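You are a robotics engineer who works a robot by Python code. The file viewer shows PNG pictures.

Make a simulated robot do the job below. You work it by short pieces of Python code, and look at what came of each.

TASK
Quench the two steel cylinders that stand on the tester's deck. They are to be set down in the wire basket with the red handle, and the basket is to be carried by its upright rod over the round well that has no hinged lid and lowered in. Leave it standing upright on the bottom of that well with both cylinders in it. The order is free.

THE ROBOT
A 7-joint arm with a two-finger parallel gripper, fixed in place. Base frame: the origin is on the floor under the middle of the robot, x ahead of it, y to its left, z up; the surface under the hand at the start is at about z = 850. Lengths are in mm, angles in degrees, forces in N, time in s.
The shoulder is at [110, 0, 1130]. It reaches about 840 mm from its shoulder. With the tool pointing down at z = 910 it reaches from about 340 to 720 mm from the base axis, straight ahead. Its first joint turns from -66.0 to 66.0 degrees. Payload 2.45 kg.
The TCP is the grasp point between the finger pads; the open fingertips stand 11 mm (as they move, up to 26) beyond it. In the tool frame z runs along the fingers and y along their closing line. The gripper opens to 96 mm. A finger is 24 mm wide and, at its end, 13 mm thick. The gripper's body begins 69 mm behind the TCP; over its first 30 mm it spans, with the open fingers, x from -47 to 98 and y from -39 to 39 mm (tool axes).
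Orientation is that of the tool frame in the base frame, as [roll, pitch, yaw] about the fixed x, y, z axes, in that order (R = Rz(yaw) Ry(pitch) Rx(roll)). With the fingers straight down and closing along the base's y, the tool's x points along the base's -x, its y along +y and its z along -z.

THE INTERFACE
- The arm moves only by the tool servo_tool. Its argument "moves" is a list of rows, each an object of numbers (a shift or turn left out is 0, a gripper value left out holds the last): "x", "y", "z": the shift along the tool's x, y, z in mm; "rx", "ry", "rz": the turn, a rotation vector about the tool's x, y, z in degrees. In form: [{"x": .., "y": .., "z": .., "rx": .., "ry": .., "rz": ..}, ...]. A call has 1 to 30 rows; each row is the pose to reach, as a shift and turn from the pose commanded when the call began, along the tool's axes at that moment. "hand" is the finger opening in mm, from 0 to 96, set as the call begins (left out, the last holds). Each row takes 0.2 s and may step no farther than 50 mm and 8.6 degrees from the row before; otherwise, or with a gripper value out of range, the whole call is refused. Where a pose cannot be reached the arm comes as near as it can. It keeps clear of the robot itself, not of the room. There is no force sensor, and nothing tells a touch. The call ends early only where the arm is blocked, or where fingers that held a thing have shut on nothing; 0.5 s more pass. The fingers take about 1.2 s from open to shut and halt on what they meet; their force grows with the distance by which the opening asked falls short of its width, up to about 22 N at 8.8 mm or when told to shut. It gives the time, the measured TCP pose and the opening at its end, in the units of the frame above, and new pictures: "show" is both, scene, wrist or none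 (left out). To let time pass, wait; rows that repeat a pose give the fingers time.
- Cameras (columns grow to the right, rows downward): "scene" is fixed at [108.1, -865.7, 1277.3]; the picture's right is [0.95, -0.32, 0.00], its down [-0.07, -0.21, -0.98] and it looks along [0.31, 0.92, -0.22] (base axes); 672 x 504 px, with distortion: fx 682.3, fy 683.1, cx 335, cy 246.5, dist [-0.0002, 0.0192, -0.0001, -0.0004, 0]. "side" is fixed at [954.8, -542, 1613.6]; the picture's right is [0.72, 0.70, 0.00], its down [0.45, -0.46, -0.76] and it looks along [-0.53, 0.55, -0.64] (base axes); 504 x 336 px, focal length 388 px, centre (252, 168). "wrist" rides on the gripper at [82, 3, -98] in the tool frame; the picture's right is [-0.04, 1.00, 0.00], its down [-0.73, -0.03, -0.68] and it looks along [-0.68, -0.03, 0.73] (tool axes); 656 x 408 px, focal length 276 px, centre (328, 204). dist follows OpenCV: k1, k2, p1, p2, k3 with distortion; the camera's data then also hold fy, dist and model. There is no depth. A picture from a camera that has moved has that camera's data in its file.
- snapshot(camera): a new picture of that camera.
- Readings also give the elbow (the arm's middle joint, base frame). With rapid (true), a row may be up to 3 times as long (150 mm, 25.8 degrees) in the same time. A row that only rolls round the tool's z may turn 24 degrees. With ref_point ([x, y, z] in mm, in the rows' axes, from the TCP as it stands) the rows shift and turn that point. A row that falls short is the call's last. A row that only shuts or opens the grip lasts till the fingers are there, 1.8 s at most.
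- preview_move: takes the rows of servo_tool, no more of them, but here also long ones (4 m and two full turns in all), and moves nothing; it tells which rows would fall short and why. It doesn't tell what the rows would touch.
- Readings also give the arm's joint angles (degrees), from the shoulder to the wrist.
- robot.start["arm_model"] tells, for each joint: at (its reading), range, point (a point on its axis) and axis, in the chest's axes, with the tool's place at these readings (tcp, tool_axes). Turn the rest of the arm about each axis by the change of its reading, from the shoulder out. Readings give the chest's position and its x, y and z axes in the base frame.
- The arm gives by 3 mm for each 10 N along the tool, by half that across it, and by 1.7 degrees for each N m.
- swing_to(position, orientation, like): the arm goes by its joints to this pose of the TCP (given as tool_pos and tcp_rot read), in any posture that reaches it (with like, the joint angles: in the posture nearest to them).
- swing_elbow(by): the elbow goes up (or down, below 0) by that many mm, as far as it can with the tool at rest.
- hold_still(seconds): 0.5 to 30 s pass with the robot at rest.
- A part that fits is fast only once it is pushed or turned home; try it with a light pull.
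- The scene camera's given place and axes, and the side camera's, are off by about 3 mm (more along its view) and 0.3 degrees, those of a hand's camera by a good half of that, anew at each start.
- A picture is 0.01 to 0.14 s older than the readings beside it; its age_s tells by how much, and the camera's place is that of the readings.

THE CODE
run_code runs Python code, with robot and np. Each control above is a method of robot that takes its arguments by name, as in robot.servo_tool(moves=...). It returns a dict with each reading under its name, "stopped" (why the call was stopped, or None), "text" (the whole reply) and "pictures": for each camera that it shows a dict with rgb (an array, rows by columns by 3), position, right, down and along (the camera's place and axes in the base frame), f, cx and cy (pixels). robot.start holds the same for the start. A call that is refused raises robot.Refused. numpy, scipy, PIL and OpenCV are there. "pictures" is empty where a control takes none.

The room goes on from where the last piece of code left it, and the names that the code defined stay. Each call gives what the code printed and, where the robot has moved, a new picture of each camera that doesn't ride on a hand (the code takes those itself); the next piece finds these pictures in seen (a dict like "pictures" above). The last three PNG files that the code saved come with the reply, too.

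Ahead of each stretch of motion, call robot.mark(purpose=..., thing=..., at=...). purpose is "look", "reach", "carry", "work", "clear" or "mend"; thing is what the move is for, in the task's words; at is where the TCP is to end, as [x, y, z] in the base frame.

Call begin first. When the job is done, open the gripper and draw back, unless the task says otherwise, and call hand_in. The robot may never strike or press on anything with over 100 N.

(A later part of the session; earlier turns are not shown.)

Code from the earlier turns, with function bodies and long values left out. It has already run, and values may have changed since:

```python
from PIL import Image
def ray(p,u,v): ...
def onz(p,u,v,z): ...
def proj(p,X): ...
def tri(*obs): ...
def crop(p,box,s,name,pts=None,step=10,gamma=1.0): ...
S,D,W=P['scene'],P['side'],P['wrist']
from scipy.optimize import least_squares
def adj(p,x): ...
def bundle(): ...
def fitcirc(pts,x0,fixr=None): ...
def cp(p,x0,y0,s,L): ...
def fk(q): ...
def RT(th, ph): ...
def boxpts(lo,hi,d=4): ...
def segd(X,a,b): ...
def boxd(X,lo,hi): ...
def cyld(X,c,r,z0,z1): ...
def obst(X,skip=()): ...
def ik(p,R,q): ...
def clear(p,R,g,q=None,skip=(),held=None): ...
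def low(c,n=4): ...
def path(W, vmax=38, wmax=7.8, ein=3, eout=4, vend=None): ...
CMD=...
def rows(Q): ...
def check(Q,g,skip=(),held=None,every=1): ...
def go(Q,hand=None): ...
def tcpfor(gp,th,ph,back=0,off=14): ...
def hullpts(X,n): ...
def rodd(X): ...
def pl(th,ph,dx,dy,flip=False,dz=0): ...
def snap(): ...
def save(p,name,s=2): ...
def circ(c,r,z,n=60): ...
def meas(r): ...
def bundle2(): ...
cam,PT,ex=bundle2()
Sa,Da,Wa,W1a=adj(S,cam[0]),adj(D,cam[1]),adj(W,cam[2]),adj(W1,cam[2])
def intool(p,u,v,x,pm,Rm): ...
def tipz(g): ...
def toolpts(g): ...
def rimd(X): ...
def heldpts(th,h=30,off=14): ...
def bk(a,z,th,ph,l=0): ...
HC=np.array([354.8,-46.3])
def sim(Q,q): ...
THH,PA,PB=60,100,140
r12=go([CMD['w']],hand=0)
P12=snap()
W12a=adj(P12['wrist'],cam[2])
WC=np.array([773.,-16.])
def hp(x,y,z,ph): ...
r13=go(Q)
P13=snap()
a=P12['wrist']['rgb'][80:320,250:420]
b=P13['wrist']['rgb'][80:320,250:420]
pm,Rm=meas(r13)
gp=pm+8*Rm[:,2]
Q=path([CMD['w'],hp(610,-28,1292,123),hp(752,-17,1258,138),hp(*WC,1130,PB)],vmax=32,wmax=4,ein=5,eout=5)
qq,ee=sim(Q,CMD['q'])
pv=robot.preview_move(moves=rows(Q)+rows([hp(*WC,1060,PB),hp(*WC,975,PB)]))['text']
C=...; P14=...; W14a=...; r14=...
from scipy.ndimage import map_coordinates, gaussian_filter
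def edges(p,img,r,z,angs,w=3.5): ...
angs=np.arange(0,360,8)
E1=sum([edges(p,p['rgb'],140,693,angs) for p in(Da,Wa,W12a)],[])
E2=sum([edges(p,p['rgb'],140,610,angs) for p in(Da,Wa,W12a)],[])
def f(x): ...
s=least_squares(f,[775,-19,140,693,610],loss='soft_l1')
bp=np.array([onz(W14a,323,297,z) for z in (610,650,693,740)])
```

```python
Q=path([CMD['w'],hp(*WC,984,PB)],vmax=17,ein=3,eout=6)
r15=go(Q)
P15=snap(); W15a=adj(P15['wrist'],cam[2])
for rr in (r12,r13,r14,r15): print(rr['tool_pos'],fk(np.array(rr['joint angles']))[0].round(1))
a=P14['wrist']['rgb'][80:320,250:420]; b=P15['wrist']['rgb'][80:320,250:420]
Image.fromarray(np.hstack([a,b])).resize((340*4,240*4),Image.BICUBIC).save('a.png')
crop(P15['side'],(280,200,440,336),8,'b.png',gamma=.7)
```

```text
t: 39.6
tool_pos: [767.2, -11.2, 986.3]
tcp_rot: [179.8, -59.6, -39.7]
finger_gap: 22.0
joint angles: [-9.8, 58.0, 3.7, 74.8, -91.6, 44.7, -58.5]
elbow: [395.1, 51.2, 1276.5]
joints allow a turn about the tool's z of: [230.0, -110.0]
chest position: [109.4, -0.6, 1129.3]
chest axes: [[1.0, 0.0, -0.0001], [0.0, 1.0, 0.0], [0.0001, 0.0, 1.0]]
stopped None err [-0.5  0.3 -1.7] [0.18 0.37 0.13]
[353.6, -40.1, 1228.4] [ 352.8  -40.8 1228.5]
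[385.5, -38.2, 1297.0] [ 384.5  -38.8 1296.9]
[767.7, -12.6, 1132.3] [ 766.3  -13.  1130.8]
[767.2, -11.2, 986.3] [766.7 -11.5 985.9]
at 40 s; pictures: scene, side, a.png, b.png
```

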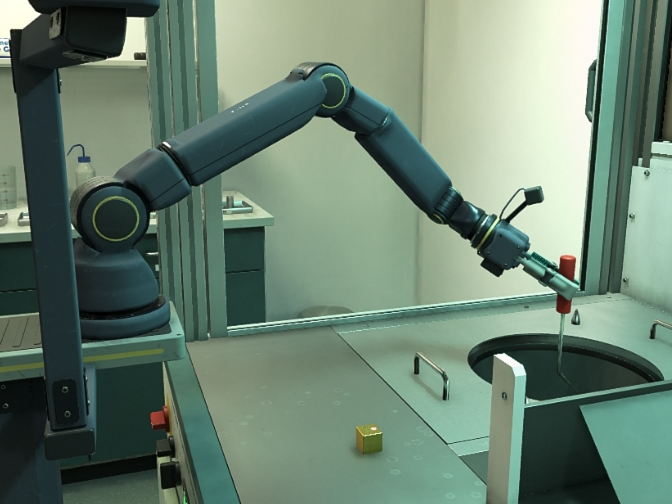

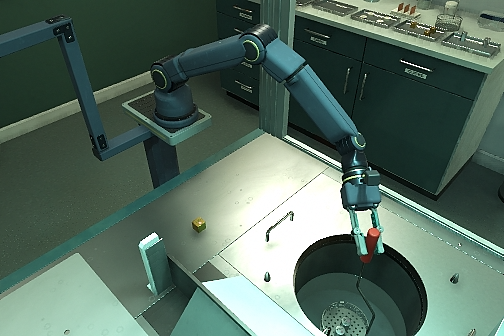

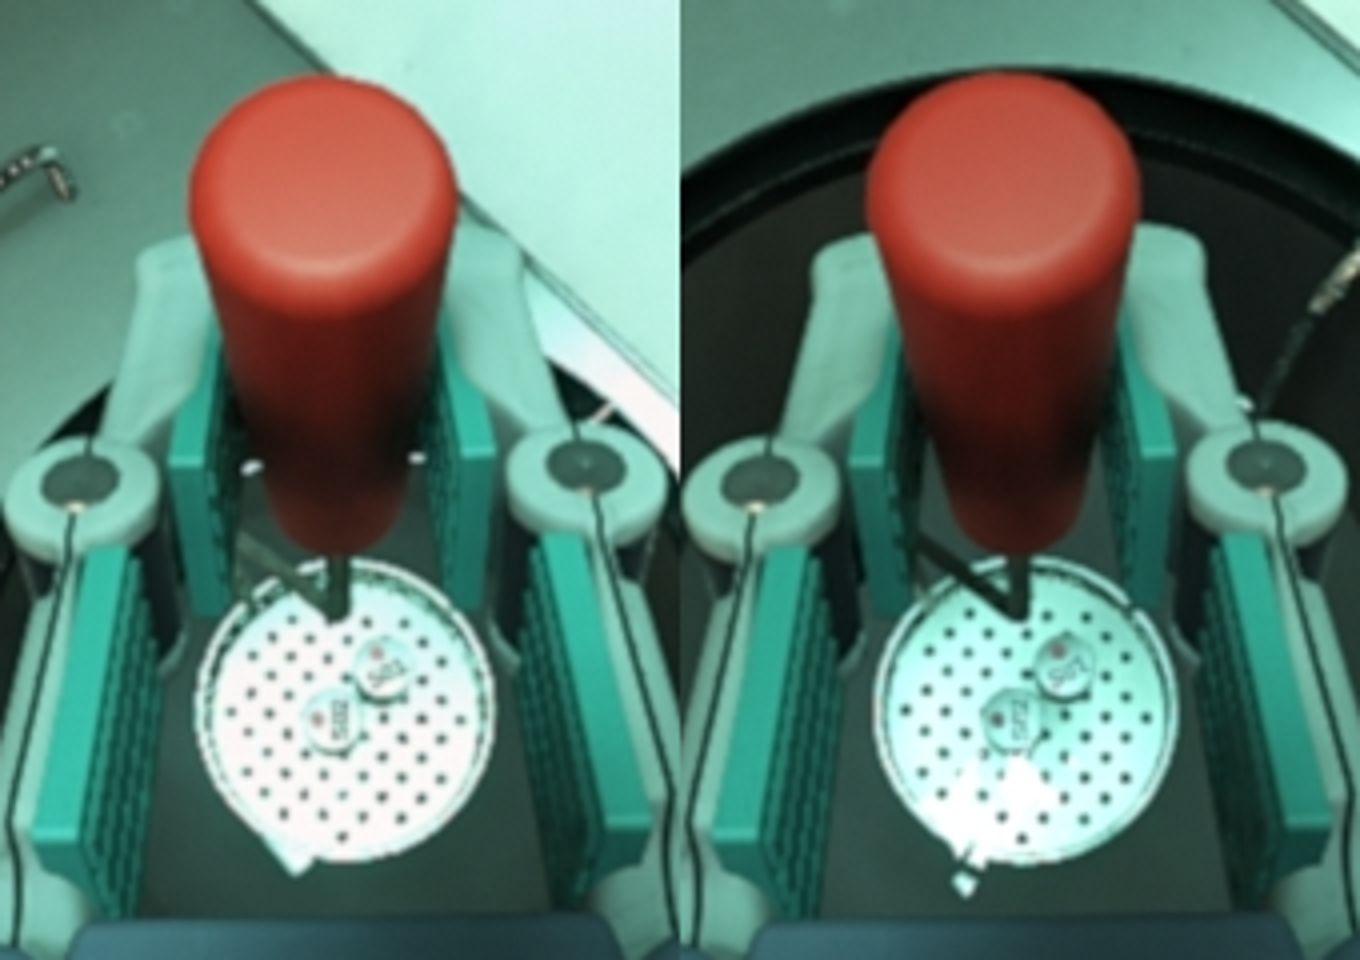

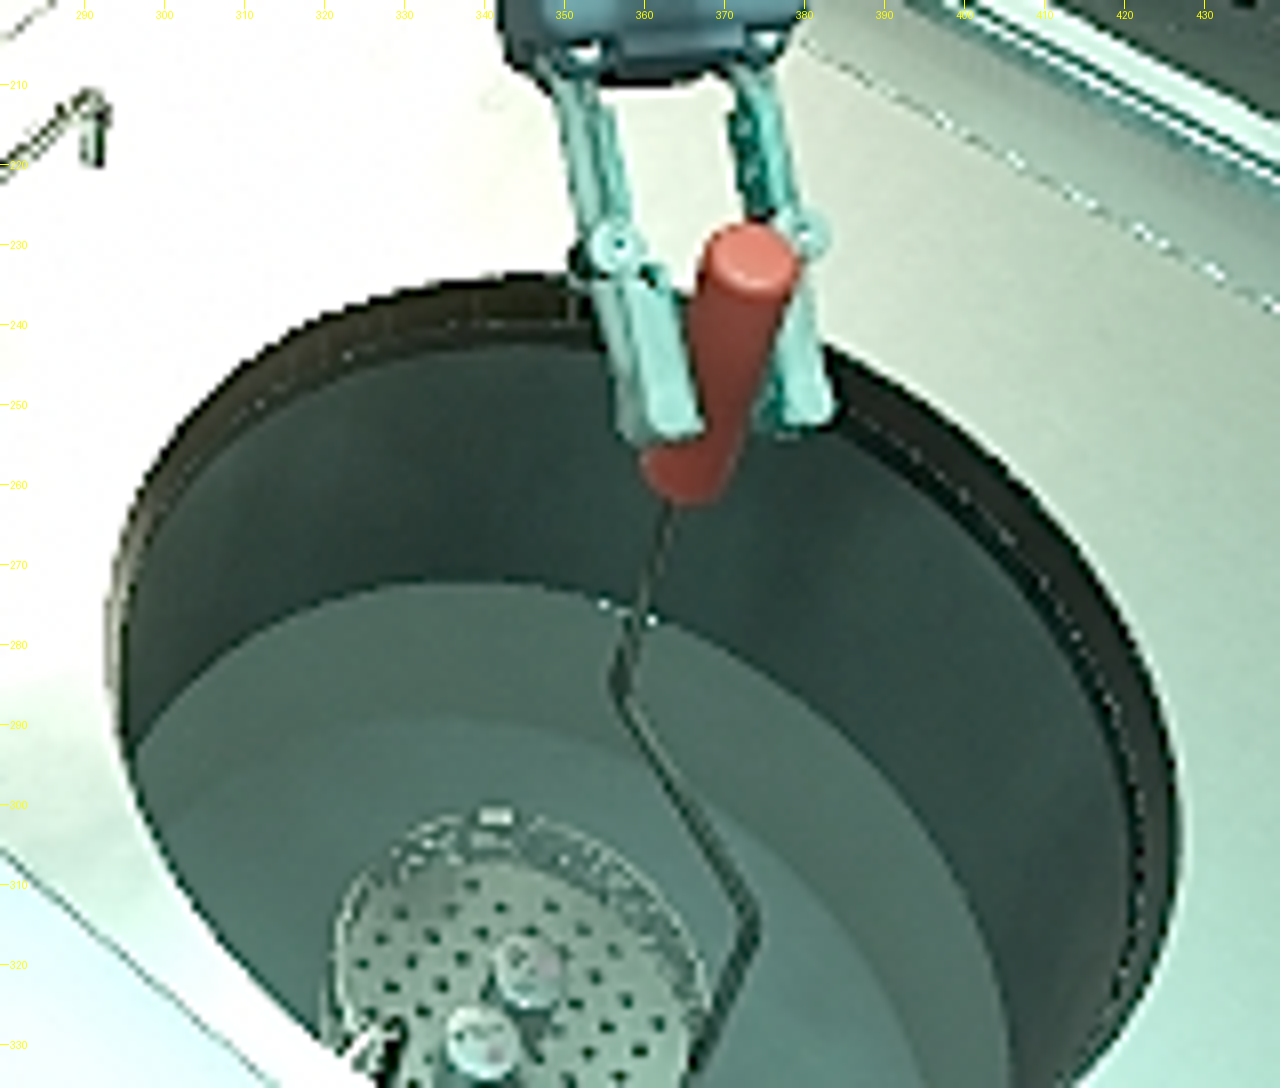

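```python
def hfit(img):
    f=img.astype(float); red=(f[...,0]-f[...,1])/(f[...,0]+f[...,1]+1)
    R=gaussian_filter(f[...,0]-f[...,1],.6); pts=[]
    for a in np.radians(np.arange(170,371,5)):
        s=np.arange(22,42,.05); u=330.5+s*np.cos(a); v=128+s*np.sin(a)
        pr=map_coordinates(R,[v,u],order=3); i=np.argmin(np.gradient(pr)); pts.append(s[i])
    return np.array(pts)
A=np.radians(np.arange(170,371,5)); M=np.c_[np.cos(A),np.sin(A),np.ones_like(A)]
ref=hfit(P13['wrist']['rgb'])
for nme,Px in (('12',P12),('14',P14),('15',P15),('15b',snap())):
    print(nme,np.linalg.lstsq(M,hfit(Px['wrist']['rgb'])-ref,rcond=None)[0].round(2))
def dot(img,u,v):
    f=img.astype(float); R=(f[...,0]-f[...,1])[v-4:v+5,u-4:u+5]; R=np.clip(R-np.percentile(R,65),0,None); yy,xx=np.mgrid[v-4:v+5,u-4:u+5]
    return np.round([(R*xx).sum()/R.sum(),(R*yy).sum()/R.sum()],2)
for nme,Px in (('12',P12),('13',P13),('14',P14),('15',P15)): print(nme,dot(Px['wrist']['rgb'],344,243),dot(Px['wrist']['rgb'],329,259))
```

```text
12 [-0.   -0.03  0.1 ]
14 [ 0.17 -0.45 -0.29]
15 [ 0.34 -1.07  0.32]
15b [ 0.28 -1.12  0.29]
12 [344.   242.58] [328.35 259.24]
13 [343.61 242.74] [328.26 259.36]
14 [343.38 244.01] [329.51 260.72]
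15 [343.97 242.03] [328.13 259.52]
at 40 s; pictures: none, as the robot has not moved
```

```python
r16=go([hp(*WC,982,PB),hp(*WC,981,PB)])
P16=snap()
print(fk(np.array(r16['joint angles']))[0].round(1))
print(np.linalg.lstsq(M,hfit(P16['wrist']['rgb'])-ref,rcond=None)[0].round(2))
def hcen(img):
    f=img.astype(float)[245:325,550:585]; R=np.clip((f[...,0]-f[...,1])/15,0,1); 
    prof=R[:,12:22].mean(1); return (245+25-prof[:25].sum()).round(2),(245+58+R[58:,10:19].mean(1).sum()).round(2)
print(hcen(P15['scene']['rgb']),hcen(P16['scene']['rgb']))
a=P15['scene']['rgb'][240:330,520:600]; b=P16['scene']['rgb'][240:330,520:600]
Image.fromarray(np.hstack([a,b])).resize((160*8,90*8),Image.BICUBIC).save('a.png')
```

```text
t: 40.6
tool_pos: [767.7, -12.8, 984.0]
tcp_rot: [-179.5, -60.2, -40.4]
finger_gap: 22.0
joint angles: [-10.1, 58.5, 3.1, 74.9, -92.7, 44.6, -56.7]
elbow: [398.2, 51.1, 1274.2]
joints allow a turn about the tool's z of: [230.0, -110.0]
chest position: [109.4, -0.6, 1129.3]
chest axes: [[1.0, 0.0, -0.0001], [0.0, 1.0, 0.0], [0.0001, 0.0, 1.0]]
stopped None err [ 0.  -1.3 -1. ] [ 0.06 -0.31  0.03]
[767.3 -12.5 982.7]
[ 0.33 -1.04  0.32]
(np.float64(254.19), np.float64(313.65)) (np.float64(256.24), np.float64(315.55))
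at 41 s; pictures: scene, side, a.png
```

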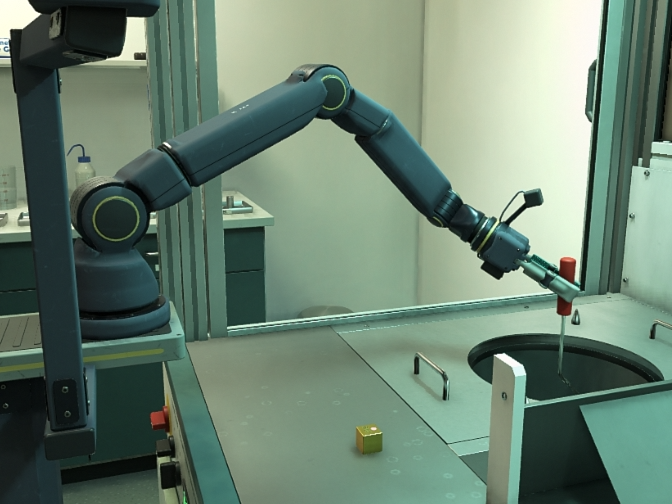

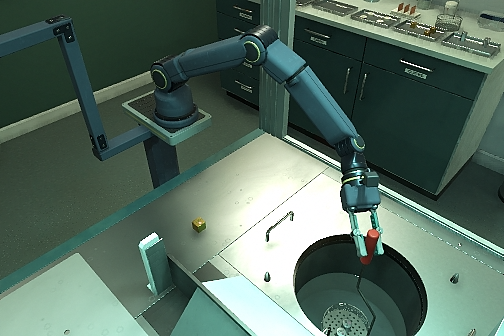

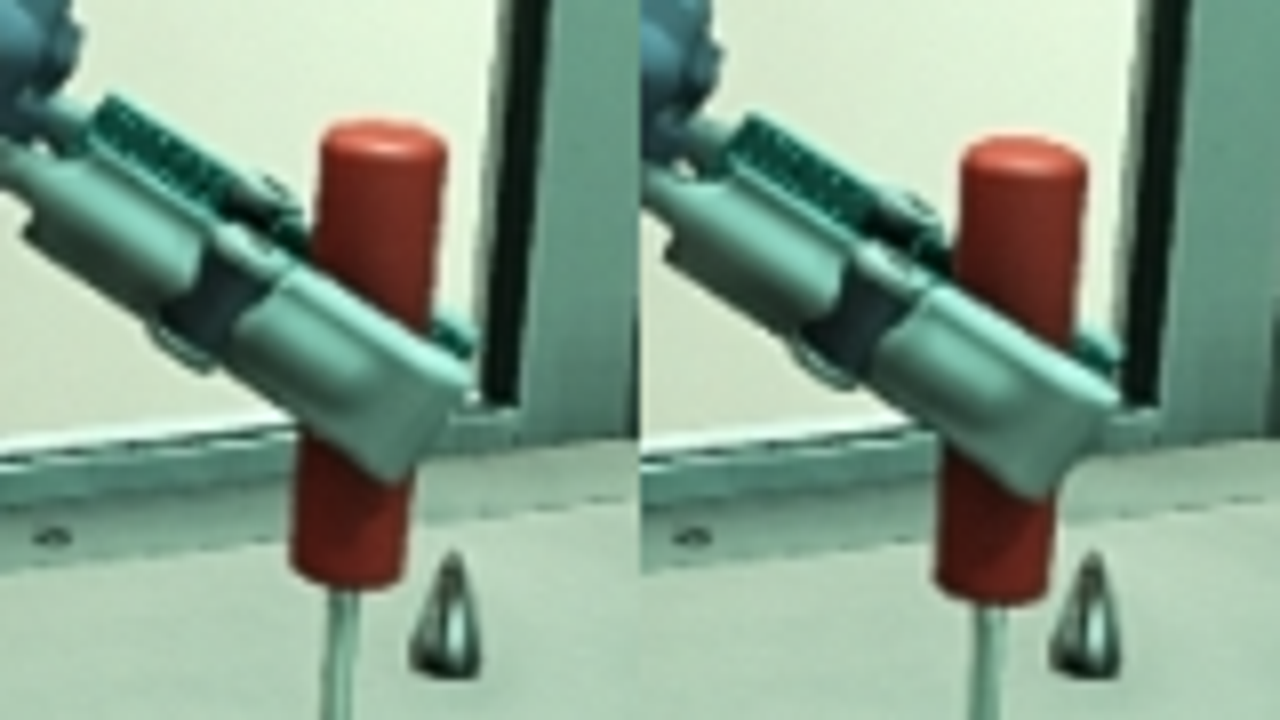

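```python
def zat(p,u,v,xy):
    o,d=ray(p,u,v); t=(np.array(xy)-o[:2])@d[:2]/(d[:2]@d[:2]); return (o+t*d).round(1)
print(zat(Sa,310.4,95.5,HC),zat(Sa,310.9,168,HC))
print(zat(Sa,567.5,258.5,(773,-17)),zat(Sa,563.8,313.3,(773,-17)))
crop(P16['side'],(300,215,420,336),9,'a.png',proj(Da,np.r_[circ((773,-17),58.3,651),circ((773,-17),58.3,606),circ((773,-17),11,1023),circ((775.7,-20.4),140.5,608,200)]),gamma=.7)
W16a=adj(P16['wrist'],cam[2]); C=(775.7,-20.4)
crop(P16['wrist'],(170,70,500,380),4,'b.png',proj(W16a,np.r_[circ(C,146,850,150),circ(C,140.5,691,150),circ(C,140.5,608,150)]),gamma=.6)
```

```text
[ 355.   -46.4 1268. ] [ 354.7  -46.3 1179.5]
[ 773.8  -17.6 1021.8] [774.4 -18.1 933.6]
at 41 s; pictures: a.png, b.png
```

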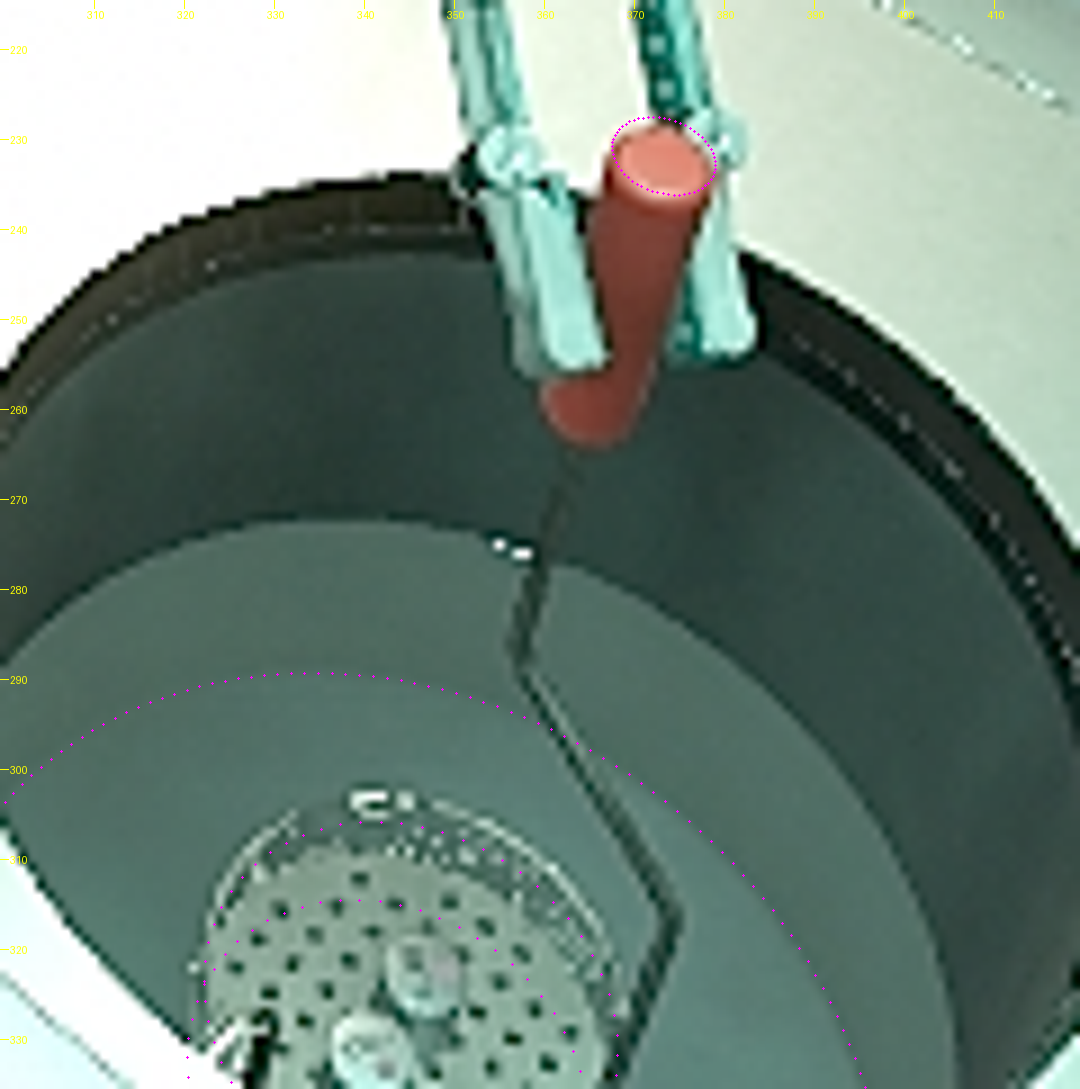

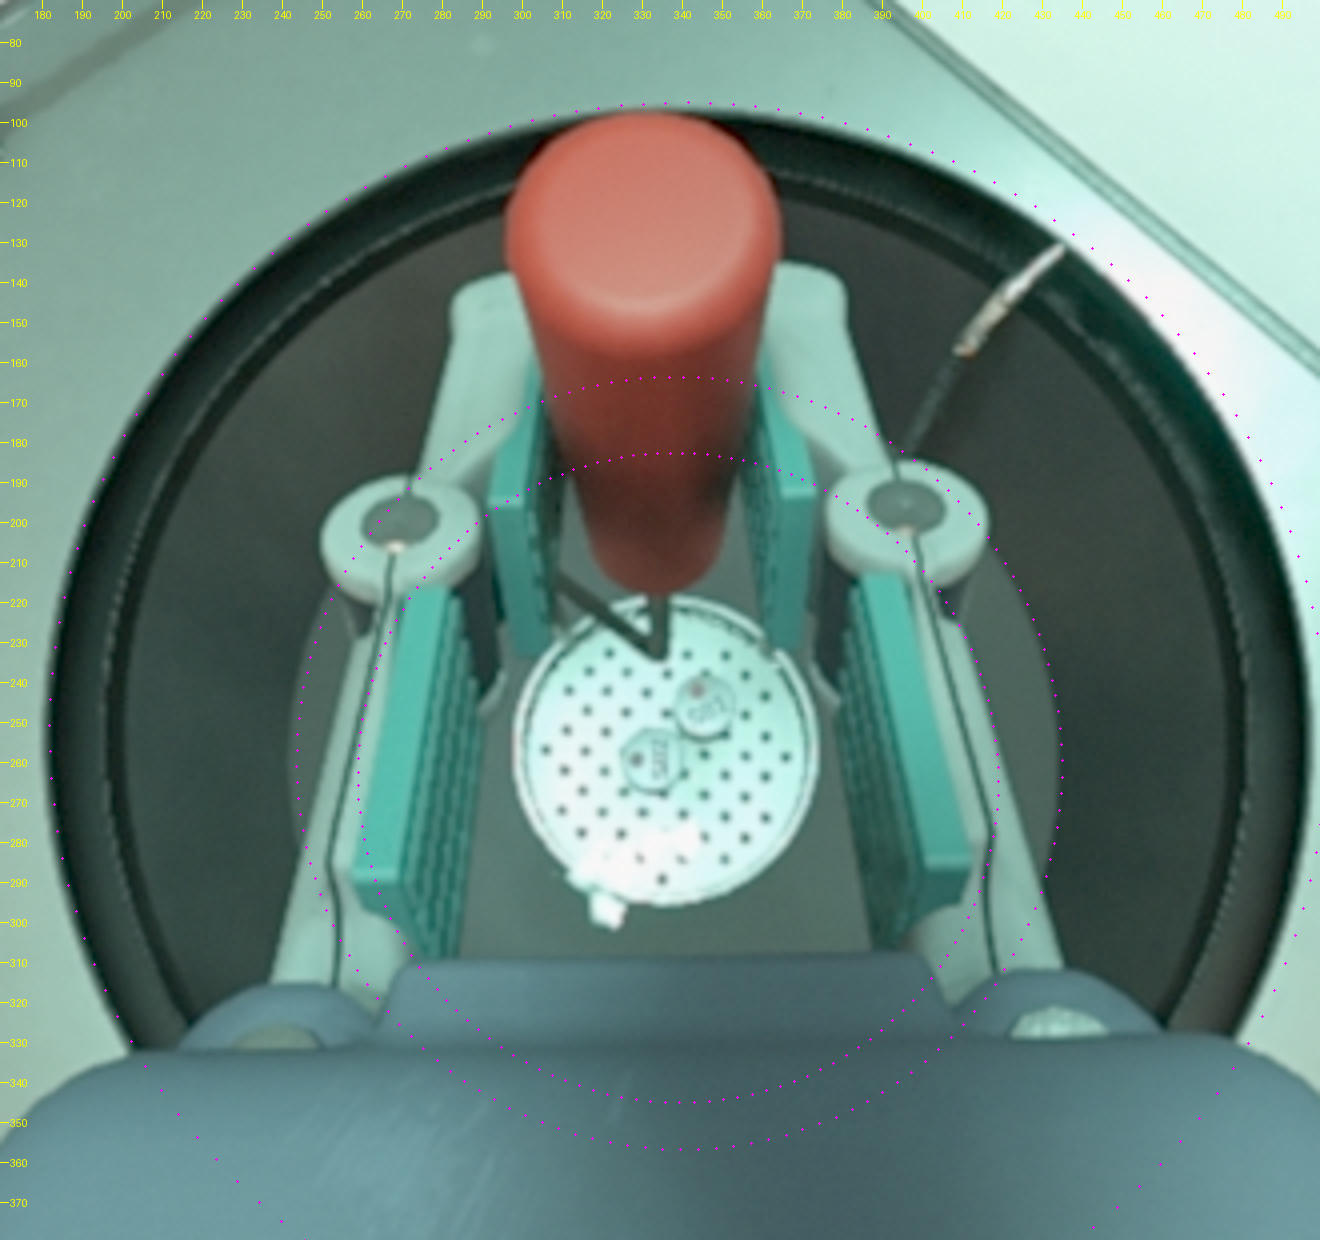

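```python
def onz_r(p,u,v,z,zs,nn):
    o,d=ray(p,u,v); X=o+d*(zs-o[2])/d[2]
    h=d[:2]/nn; dz=-np.sqrt(1-h@h); return X+np.r_[h,dz]*(z-zs)/dz
for nn in (1.33,1.36,1.4,1.47):
    def f(x): return [np.hypot(*(onz(p,u,v,x[3])[:2]-x[:2]))-x[2] for p,u,v in E1]+[np.hypot(*(onz_r(p,u,v,x[4],x[3],nn)[:2]-x[:2]))-x[2] for p,u,v in E2]
    s=least_squares(f,[775,-19,140,693,570],loss='soft_l1'); print(nn,s.x.round(1),np.std(s.fun).round(2))
from scipy.optimize import brentq
def proj_r(p,X,zs,nn):
    out=[];o=p['position']
    for x in X:
        L=np.linalg.norm(x[:2]-o[:2]); H=o[2]-zs; dd=zs-x[2]
        a=brentq(lambda a:a/np.hypot(a,H)-nn*(L-a)/np.hypot(L-a,dd),0,L)
        out.append(np.r_[o[:2]+(x[:2]-o[:2])*a/L,zs])
    return proj(p,np.array(out))
crop(P16['side'],(310,280,390,336),14,'a.png',proj_r(Da,np.r_[circ((773,-17),58.3,650.5),circ((773,-17),58.3,606),circ((775.7,-20.4),140.5,571,200)],691,1.33),gamma=.7)
# hole spacing, dry and sunken
def dark(img,u,v):
    G=img.astype(float).mean(2)[v-2:v+3,u-2:u+3]; R=np.clip(np.percentile(G,60)-G,0,None); yy,xx=np.mgrid[v-2:v+3,u-2:u+3]
    return np.array([(R*xx).sum()/R.sum(),(R*yy).sum()/R.sum()])
d0=np.linalg.norm(dark(P14['wrist']['rgb'],307,257)-dark(P14['wrist']['rgb'],364,259)); d1=np.linalg.norm(dark(P16['wrist']['rgb'],306,257)-dark(P16['wrist']['rgb'],366,259))
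H=W16a['position'][2]-606; print(d0,d1,'n',1/(1-H*(1-d0/d1)/85))
```

```text
1.33 [775.5 -20.4 141.  690.2 568.4] 1.54
1.36 [775.4 -20.4 141.  690.1 565. ] 1.54
1.4 [775.4 -20.4 141.1 690.1 560.4] 1.54
1.47 [775.4 -20.4 141.1 690.1 552.6] 1.54
57.3768073430685 60.067166868661154 n 1.3536001424195827
at 41 s; pictures: a.png
```

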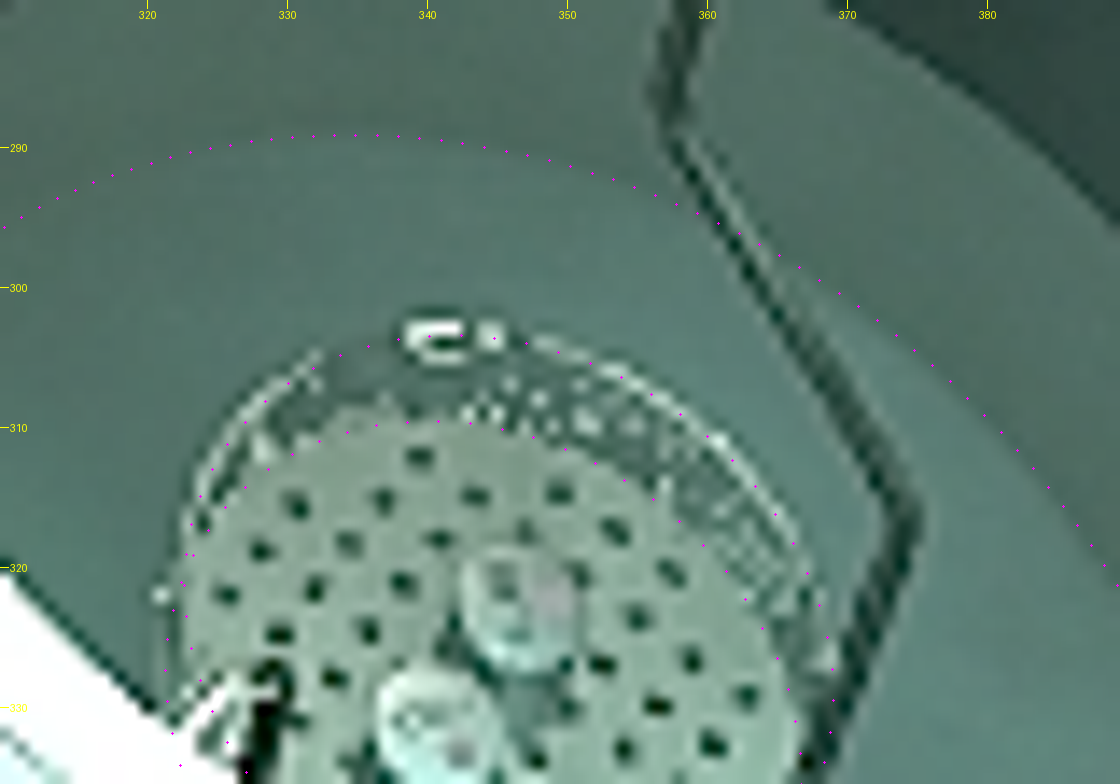

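```python
robot.mark(purpose='carry',thing='wire basket with the red handle',at=[float(v) for v in hp(*WC,943,PB)[:3].round()])
Q=path([CMD['w'],hp(*WC,943,PB)],vmax=11,ein=2,eout=5)
r17=go(Q)
P17=snap()
print(fk(np.array(r17['joint angles']))[0].round(1))
print(np.linalg.lstsq(M,hfit(P17['wrist']['rgb'])-ref,rcond=None)[0].round(2))
def htop(img,y0):
    f=img.astype(float)[y0:y0+22,561:571]; R=np.clip((f[...,0]-f[...,1])/15,0,1); return y0+22-R.mean(1).sum()
v0,v1=htop(P16['scene']['rgb'],245),htop(P17['scene']['rgb'],268)
print(v0,v1,zat(Sa,567,v0,(780,-8))[2]-zat(Sa,566,v1,(780,-8))[2])
a=P16['wrist']['rgb'][80:320,250:420]; b=P17['wrist']['rgb'][80:320,250:420]
Image.fromarray(np.hstack([a,b])).resize((340*4,240*4),Image.BICUBIC).save('a.png')
```

```text
t: 42.3
tool_pos: [768.9, -11.7, 945.2]
tcp_rot: [-179.6, -60.2, -40.1]
finger_gap: 22.0
joint angles: [-10.9, 63.3, 1.7, 73.2, -95.0, 44.0, -52.3]
elbow: [404.7, 57.4, 1248.3]
joints allow a turn about the tool's z of: [230.0, -120.0]
chest position: [109.4, -0.6, 1129.3]
chest axes: [[1.0, 0.0, -0.0001], [0.0, 1.0, 0.0], [0.0001, 0.0, 1.0]]
stopped None err [ 1.2 -0.2 -1.8] [ 0.02 -0.28  0.25]
[767.7 -12.8 944.9]
[ 0.39 -0.77  0.28]
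256.24666666666667 280.12666666666667 38.40000000000009
at 42 s; pictures: scene, side, a.png
```

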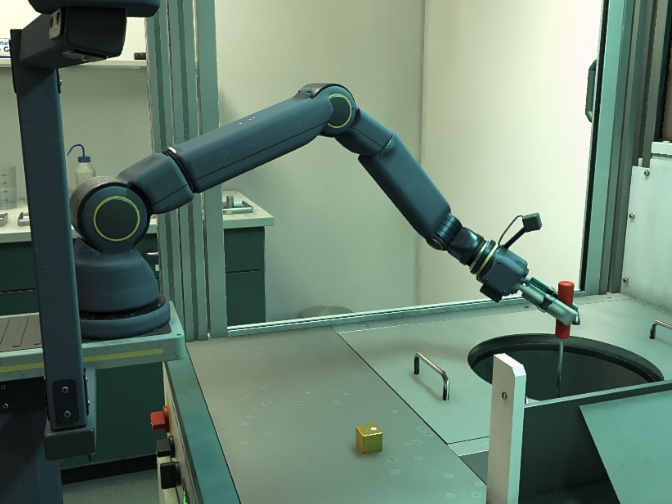

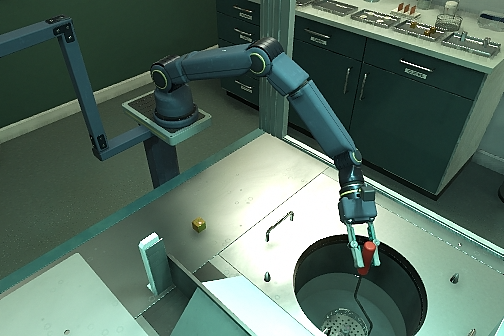

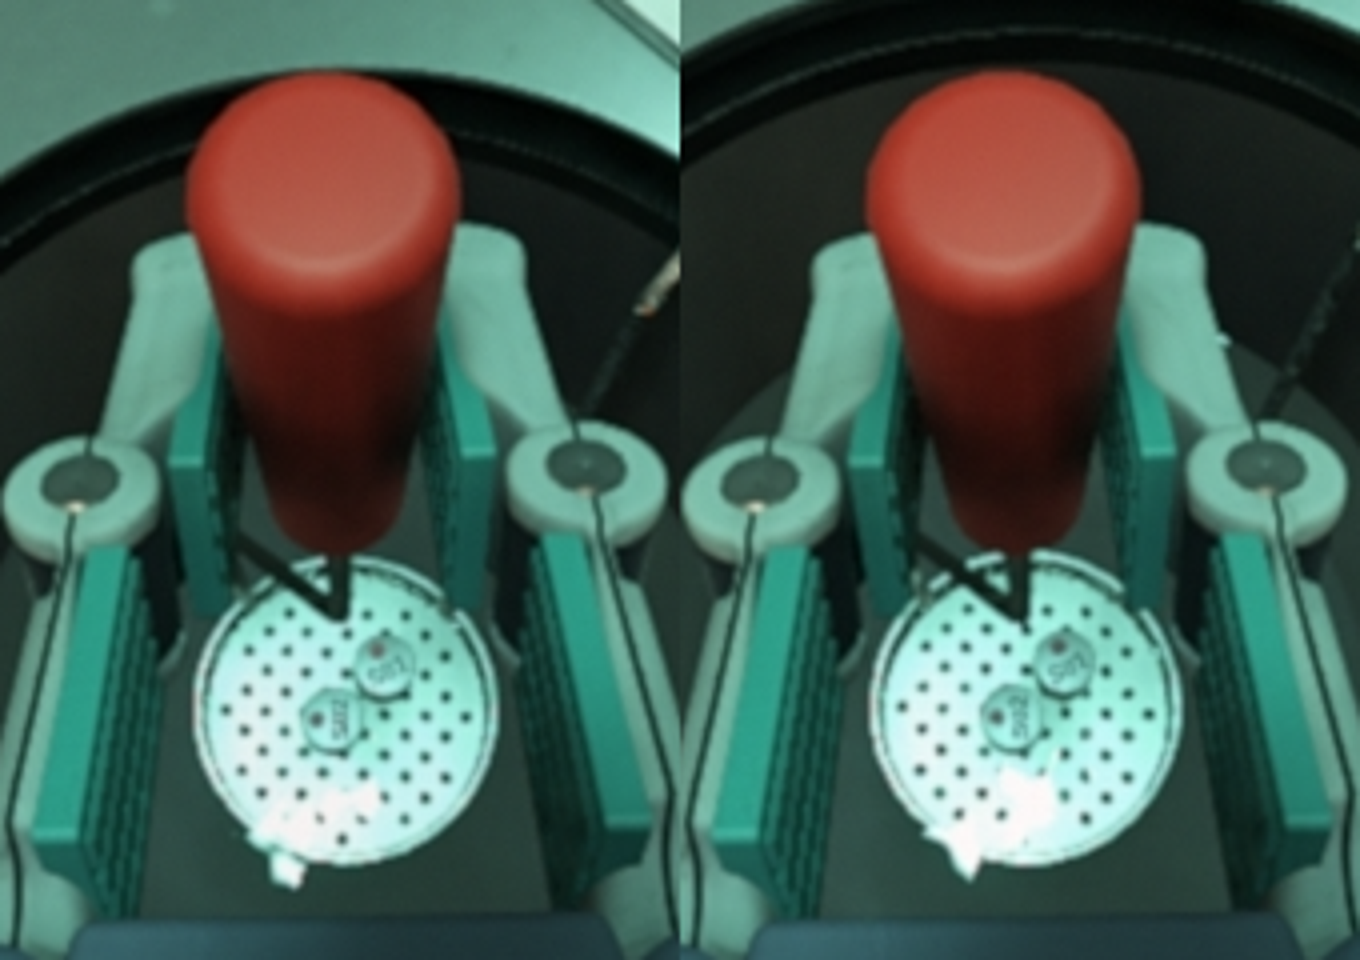

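```python
acc={c:np.mean([robot.snapshot(camera=c)['pictures'][c]['rgb'].astype(float) for _ in range(4)],0) for c in('side','wrist')}
W17a=adj(P17['wrist'],cam[2])
def stretch(a,lo,hi): return np.clip((a-lo)/(hi-lo)*255,0,255).astype(np.uint8)
crop({'rgb':stretch(acc['side'],20,140)},(290,262,415,336),10,'a.png',np.r_[proj_r(Da,np.r_[circ((773,-17),58.3,612.5),circ((773,-17),58.3,568),circ((775.5,-20.4),141,566,100)],690.5,1.335),proj(Da,circ((775.5,-20.4),141,690.5,100))])
crop({'rgb':stretch(acc['wrist'],20,140)},(205,130,465,330),5,'b.png',np.r_[proj_r(W17a,circ((775.5,-20.4),141,566,100),690.5,1.335),proj(W17a,circ((775.5,-20.4),141,690.5,100))])
for nm,p in (('D',Da),('W',Wa),('W12',W12a)):
    e1=[e_ for e_ in E1 if e_[0] is p]; e2=[e_ for e_ in E2 if e_[0] is p]
    def f(x): return [np.hypot(*(onz(p,u,v,x[0])[:2]-(775.5,-20.4)))-141 for p,u,v in e1]+[np.hypot(*(onz_r(p,u,v,x[1],x[0],1.335)[:2]-(775.5,-20.4)))-141 for p,u,v in e2]
    print(nm,least_squares(f,[690,570],loss='soft_l1').x.round(1))
```

```text
D [689.4 567.3]
W [690.5 567.3]
W12 [690.1 569. ]
at 42 s; pictures: a.png, b.png
```

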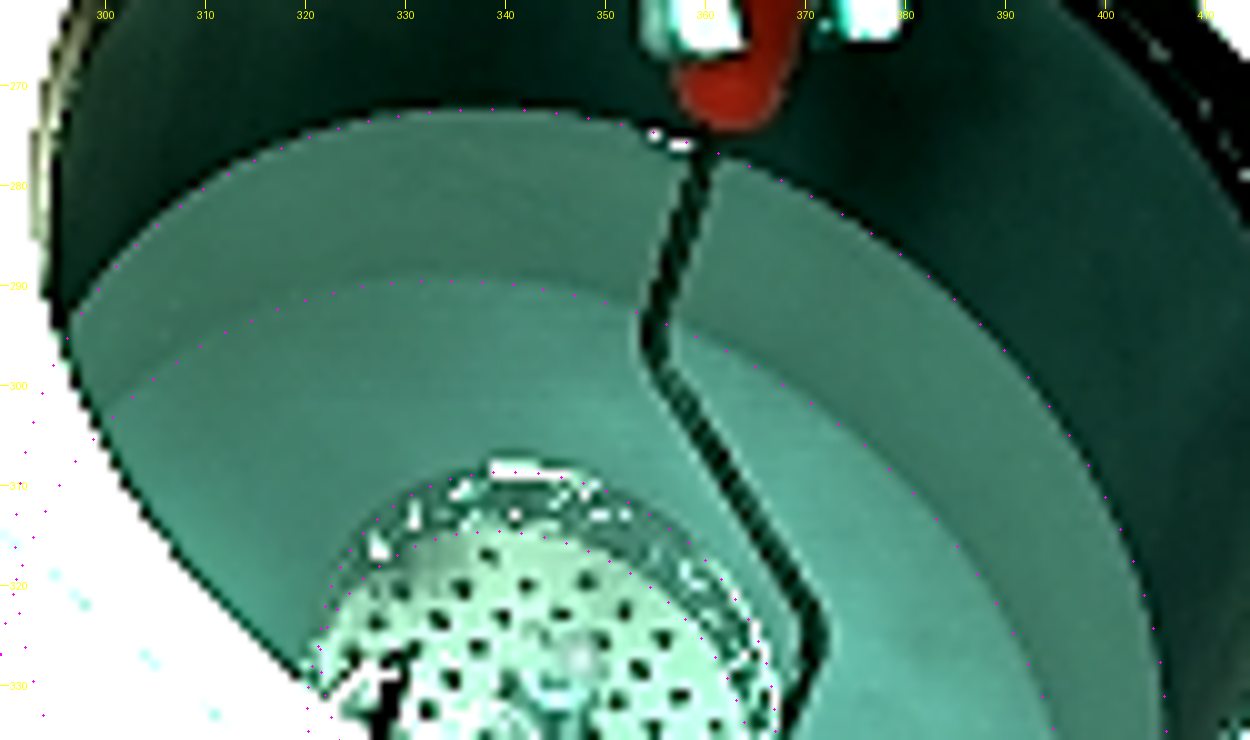

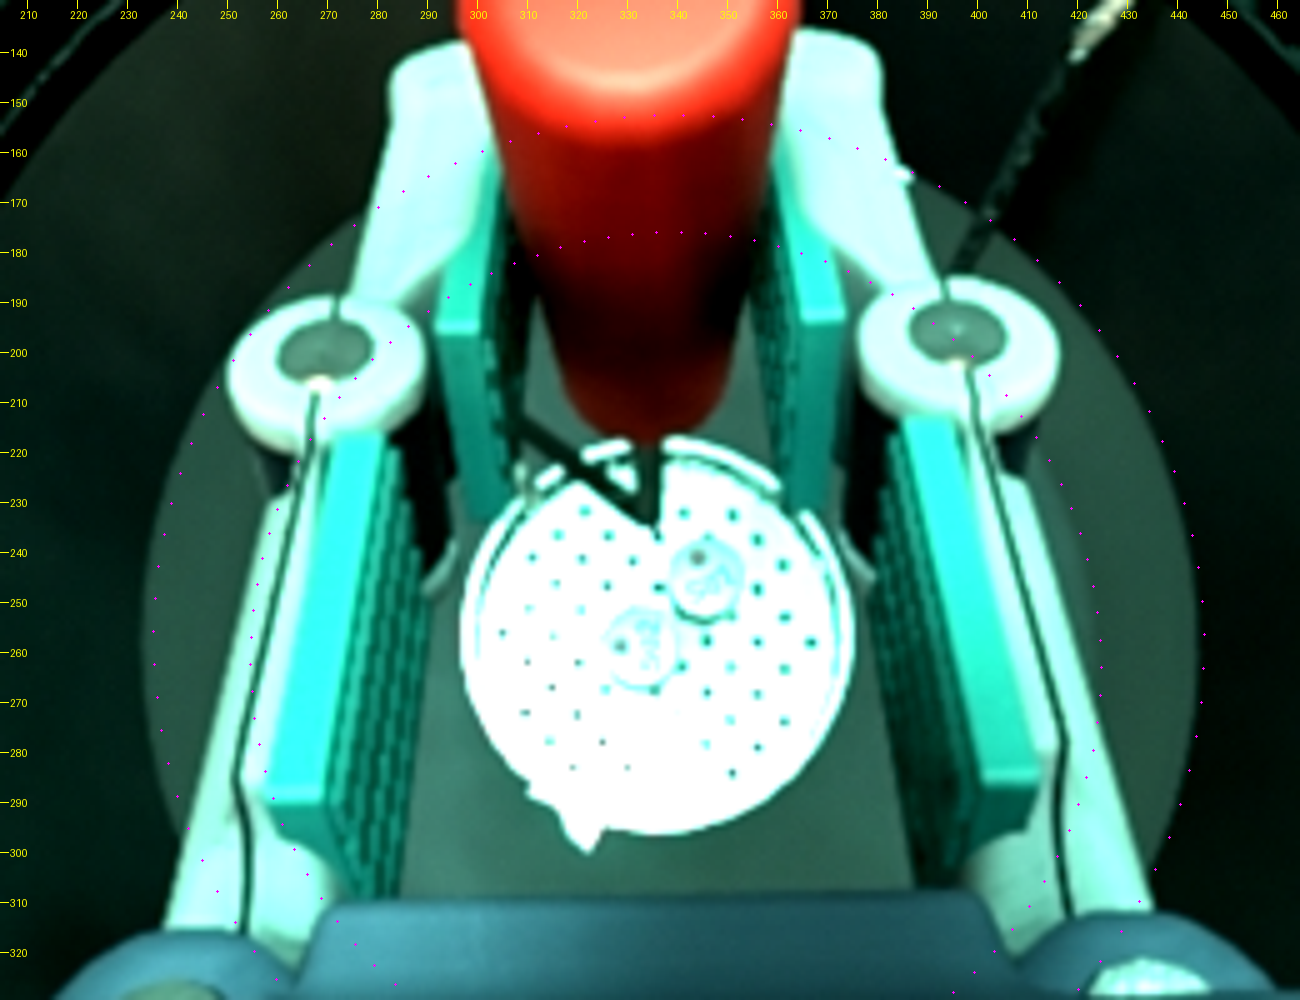

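```python
r18=go([hp(*WC,940.5,PB),hp(*WC,938.5,PB),hp(*WC,938,PB)])
P18=snap()
print(fk(np.array(r18['joint angles']))[0].round(1))
print(np.linalg.lstsq(M,hfit(P18['wrist']['rgb'])-ref,rcond=None)[0].round(2))
v2=htop(P18['scene']['rgb'],270); print(v1,v2,(v2-v1)*1.61)
a=P17['wrist']['rgb'][80:320,250:420]; b=P18['wrist']['rgb'][80:320,250:420]
Image.fromarray(np.hstack([a,b])).resize((340*4,240*4),Image.BICUBIC).save('a.png')
```

```text
t: 43.0
tool_pos: [768.0, -11.5, 941.4]
tcp_rot: [-179.4, -60.1, -40.5]
finger_gap: 22.0
joint angles: [-11.0, 63.7, 1.6, 73.3, -95.5, 44.0, -51.5]
elbow: [405.0, 58.4, 1248.0]
joints allow a turn about the tool's z of: [230.0, -120.0]
chest position: [109.4, -0.6, 1129.3]
chest axes: [[1.0, 0.0, -0.0001], [0.0, 1.0, 0.0], [0.0001, 0.0, 1.0]]
stopped None err [ 0.3  0.  -0.6] [ 0.16 -0.27  0.02]
[766.9 -12.5 941. ]
[ 0.4  -0.82  0.29]
280.12666666666667 282.2133333333333 3.359533333333298
at 43 s; pictures: scene, side, a.png
```

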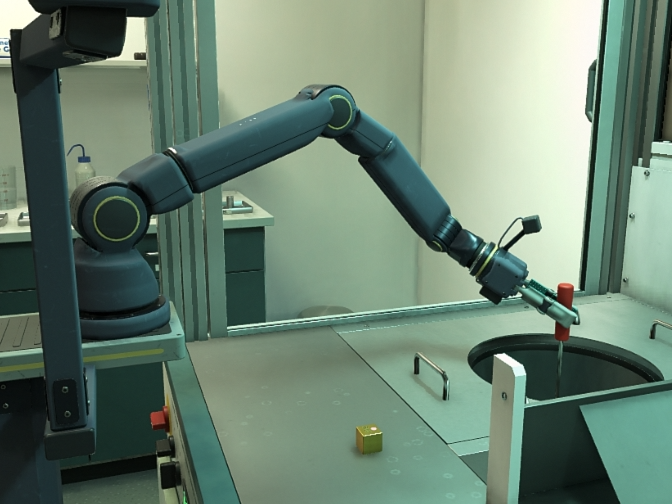

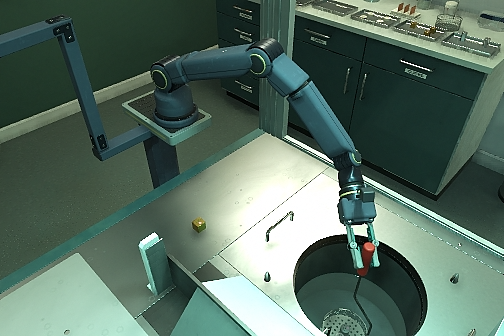

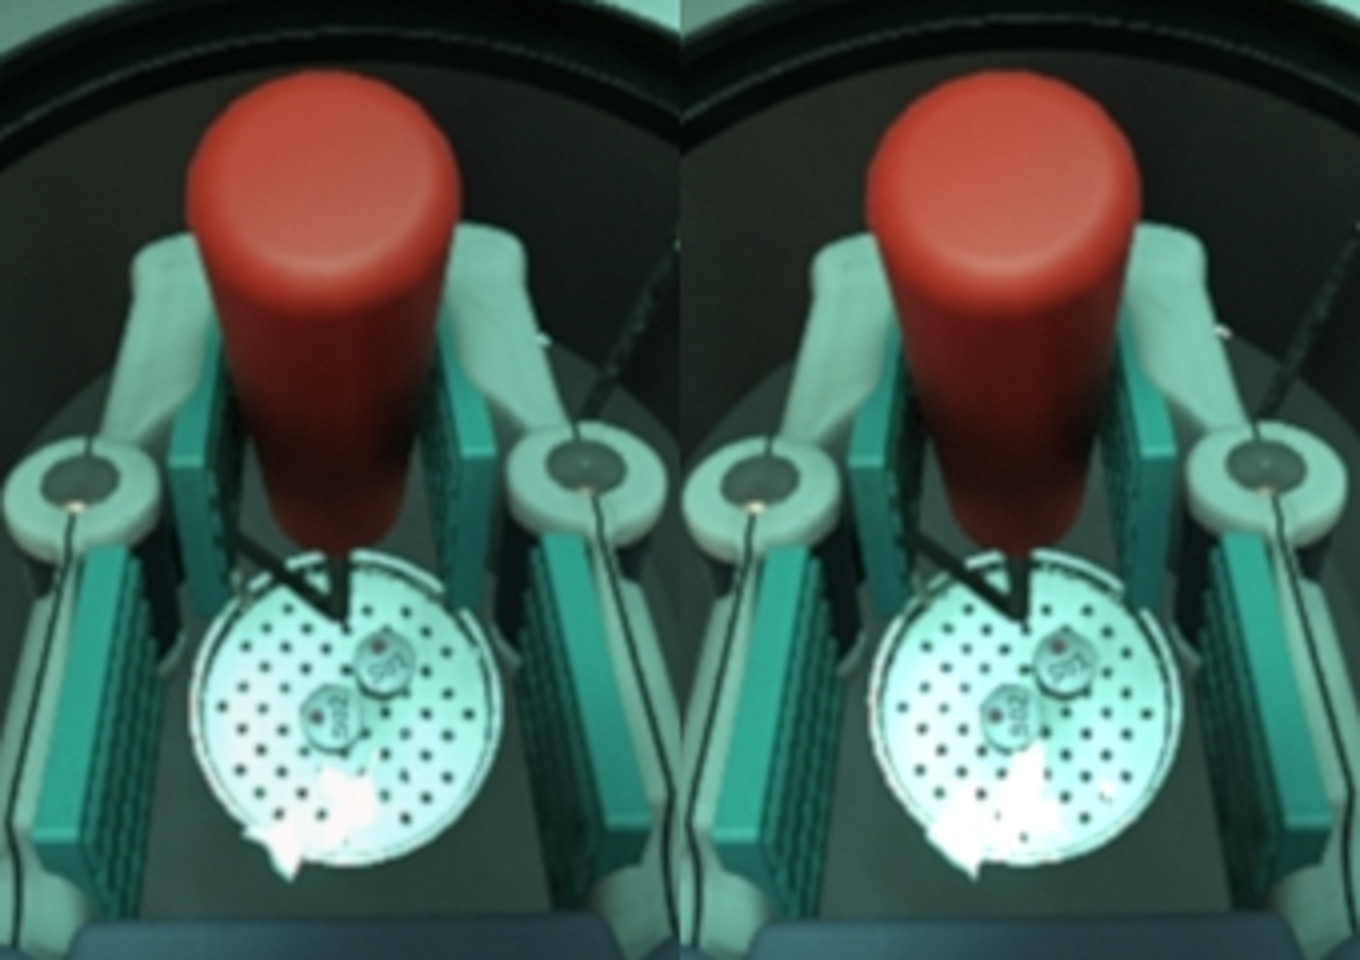

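```python
end=tcpfor([*WC,975],THH,PB,back=125,off=8)
robot.mark(purpose='clear',thing='wire basket with the red handle',at=[float(v) for v in end[:3].round()])
r19=go([CMD['w']],hand=60)
P19=snap()
v3=htop(P19['scene']['rgb'],272); print(v2,v3,(v3-v2)*1.61)
a=P18['wrist']['rgb'][80:320,250:420]; b=P19['wrist']['rgb'][80:320,250:420]
Image.fromarray(np.hstack([a,b])).resize((340*4,240*4),Image.BICUBIC).save('a.png')
```

```text
t: 44.2
tool_pos: [767.6, -11.3, 941.1]
tcp_rot: [-179.7, -60.1, -40.2]
finger_gap: 59.4
joint angles: [-11.1, 63.7, 1.6, 73.3, -95.3, 44.0, -51.7]
elbow: [405.9, 58.9, 1249.6]
joints allow a turn about the tool's z of: [230.0, -120.0]
chest position: [109.3, -0.6, 1129.3]
chest axes: [[1.0, 0.0, 0.0], [0.0, 1.0, 0.0], [0.0, 0.0, 1.0]]
stopped None err [-0.1  0.2 -0.9] [ 0.05 -0.17  0.06]
282.2133333333333 282.74 0.8479333333333858
at 44 s; pictures: scene, side, a.png
```

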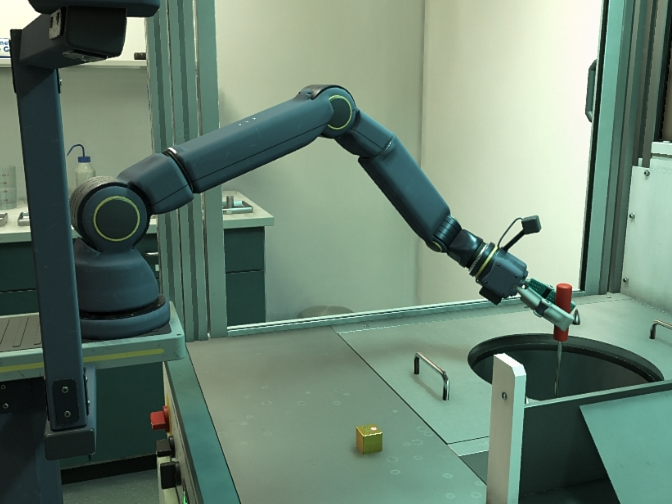

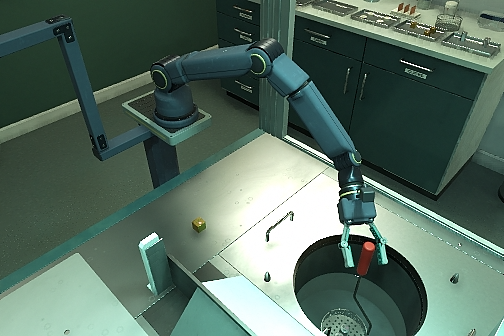

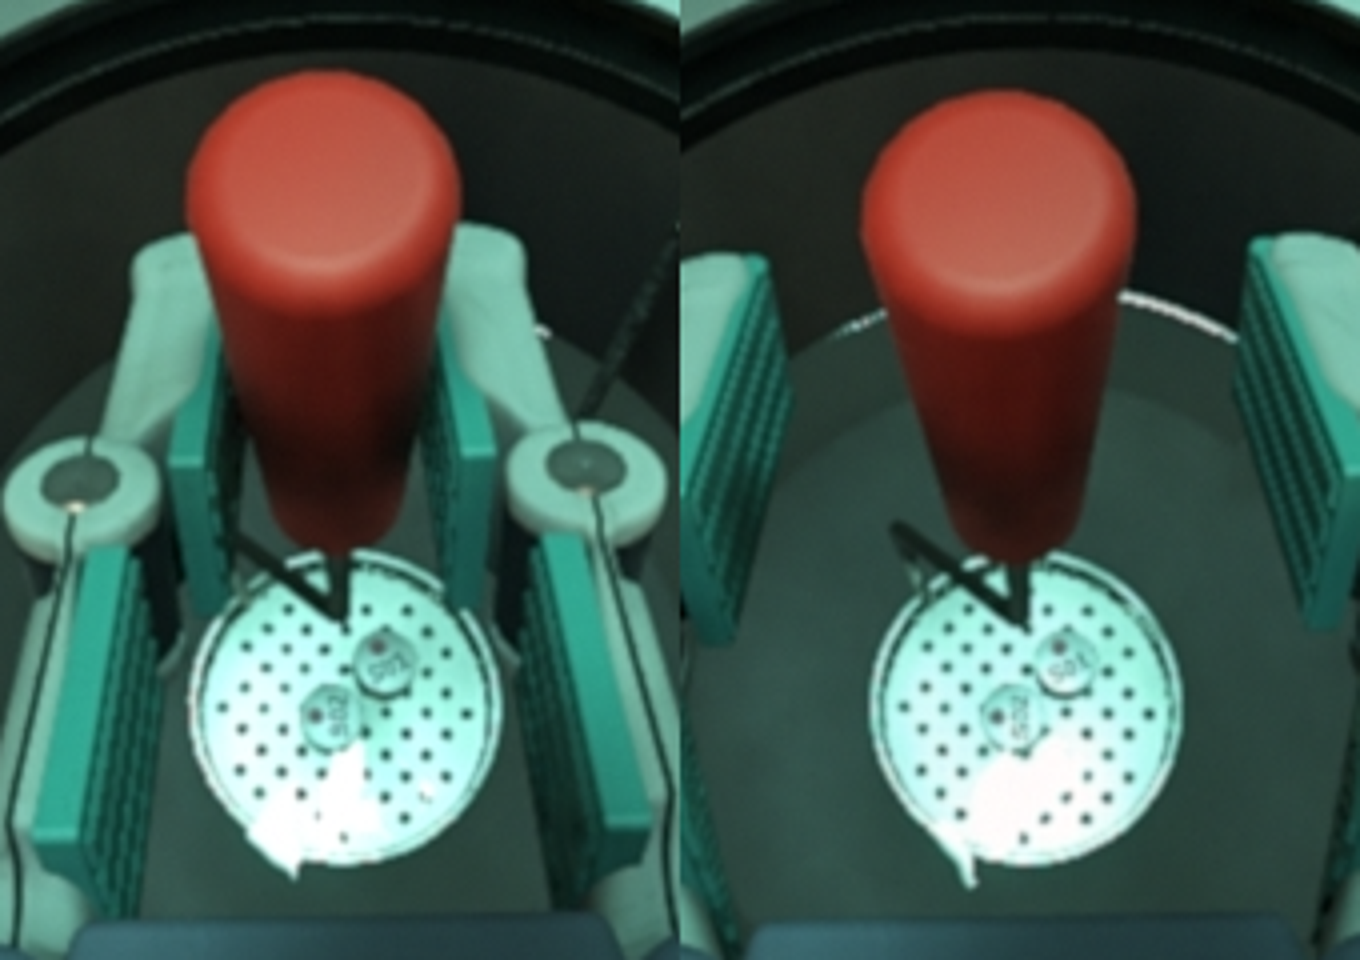

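```python
Q=path([CMD['w'],end],vmax=36,ein=3,eout=3)
pv=robot.preview_move(moves=rows(Q))['text']; print(pv)
if pv.startswith('every'):
    r20=go(Q,hand=96)
    P20=snap()
    print(v3,htop(P20['scene']['rgb'],272))
    save(P20['wrist'],'a.png'); crop(P20['side'],(280,200,440,336),7,'b.png',gamma=.7); save(P20['scene'],'c.png')
```

```text
every row is in reach
t: 46.1
tool_pos: [685.3, 57.6, 1040.9]
tcp_rot: [-179.7, -60.1, -40.1]
finger_gap: 95.3
joint angles: [-19.2, 43.3, 4.6, 93.3, -88.4, 52.6, -52.1]
elbow: [338.6, 76.6, 1345.2]
joints allow a turn about the tool's z of: [220.0, -120.0]
chest position: [109.3, -0.6, 1129.3]
chest axes: [[1.0, 0.0, 0.0], [0.0, 1.0, 0.0], [0.0, 0.0, 1.0]]
stopped None err [ 0.5 -0.4 -0.6] [ 0.05 -0.17  0.16]
282.74 282.70666666666665
at 46 s; pictures: scene, side, a.png, b.png, c.png
```

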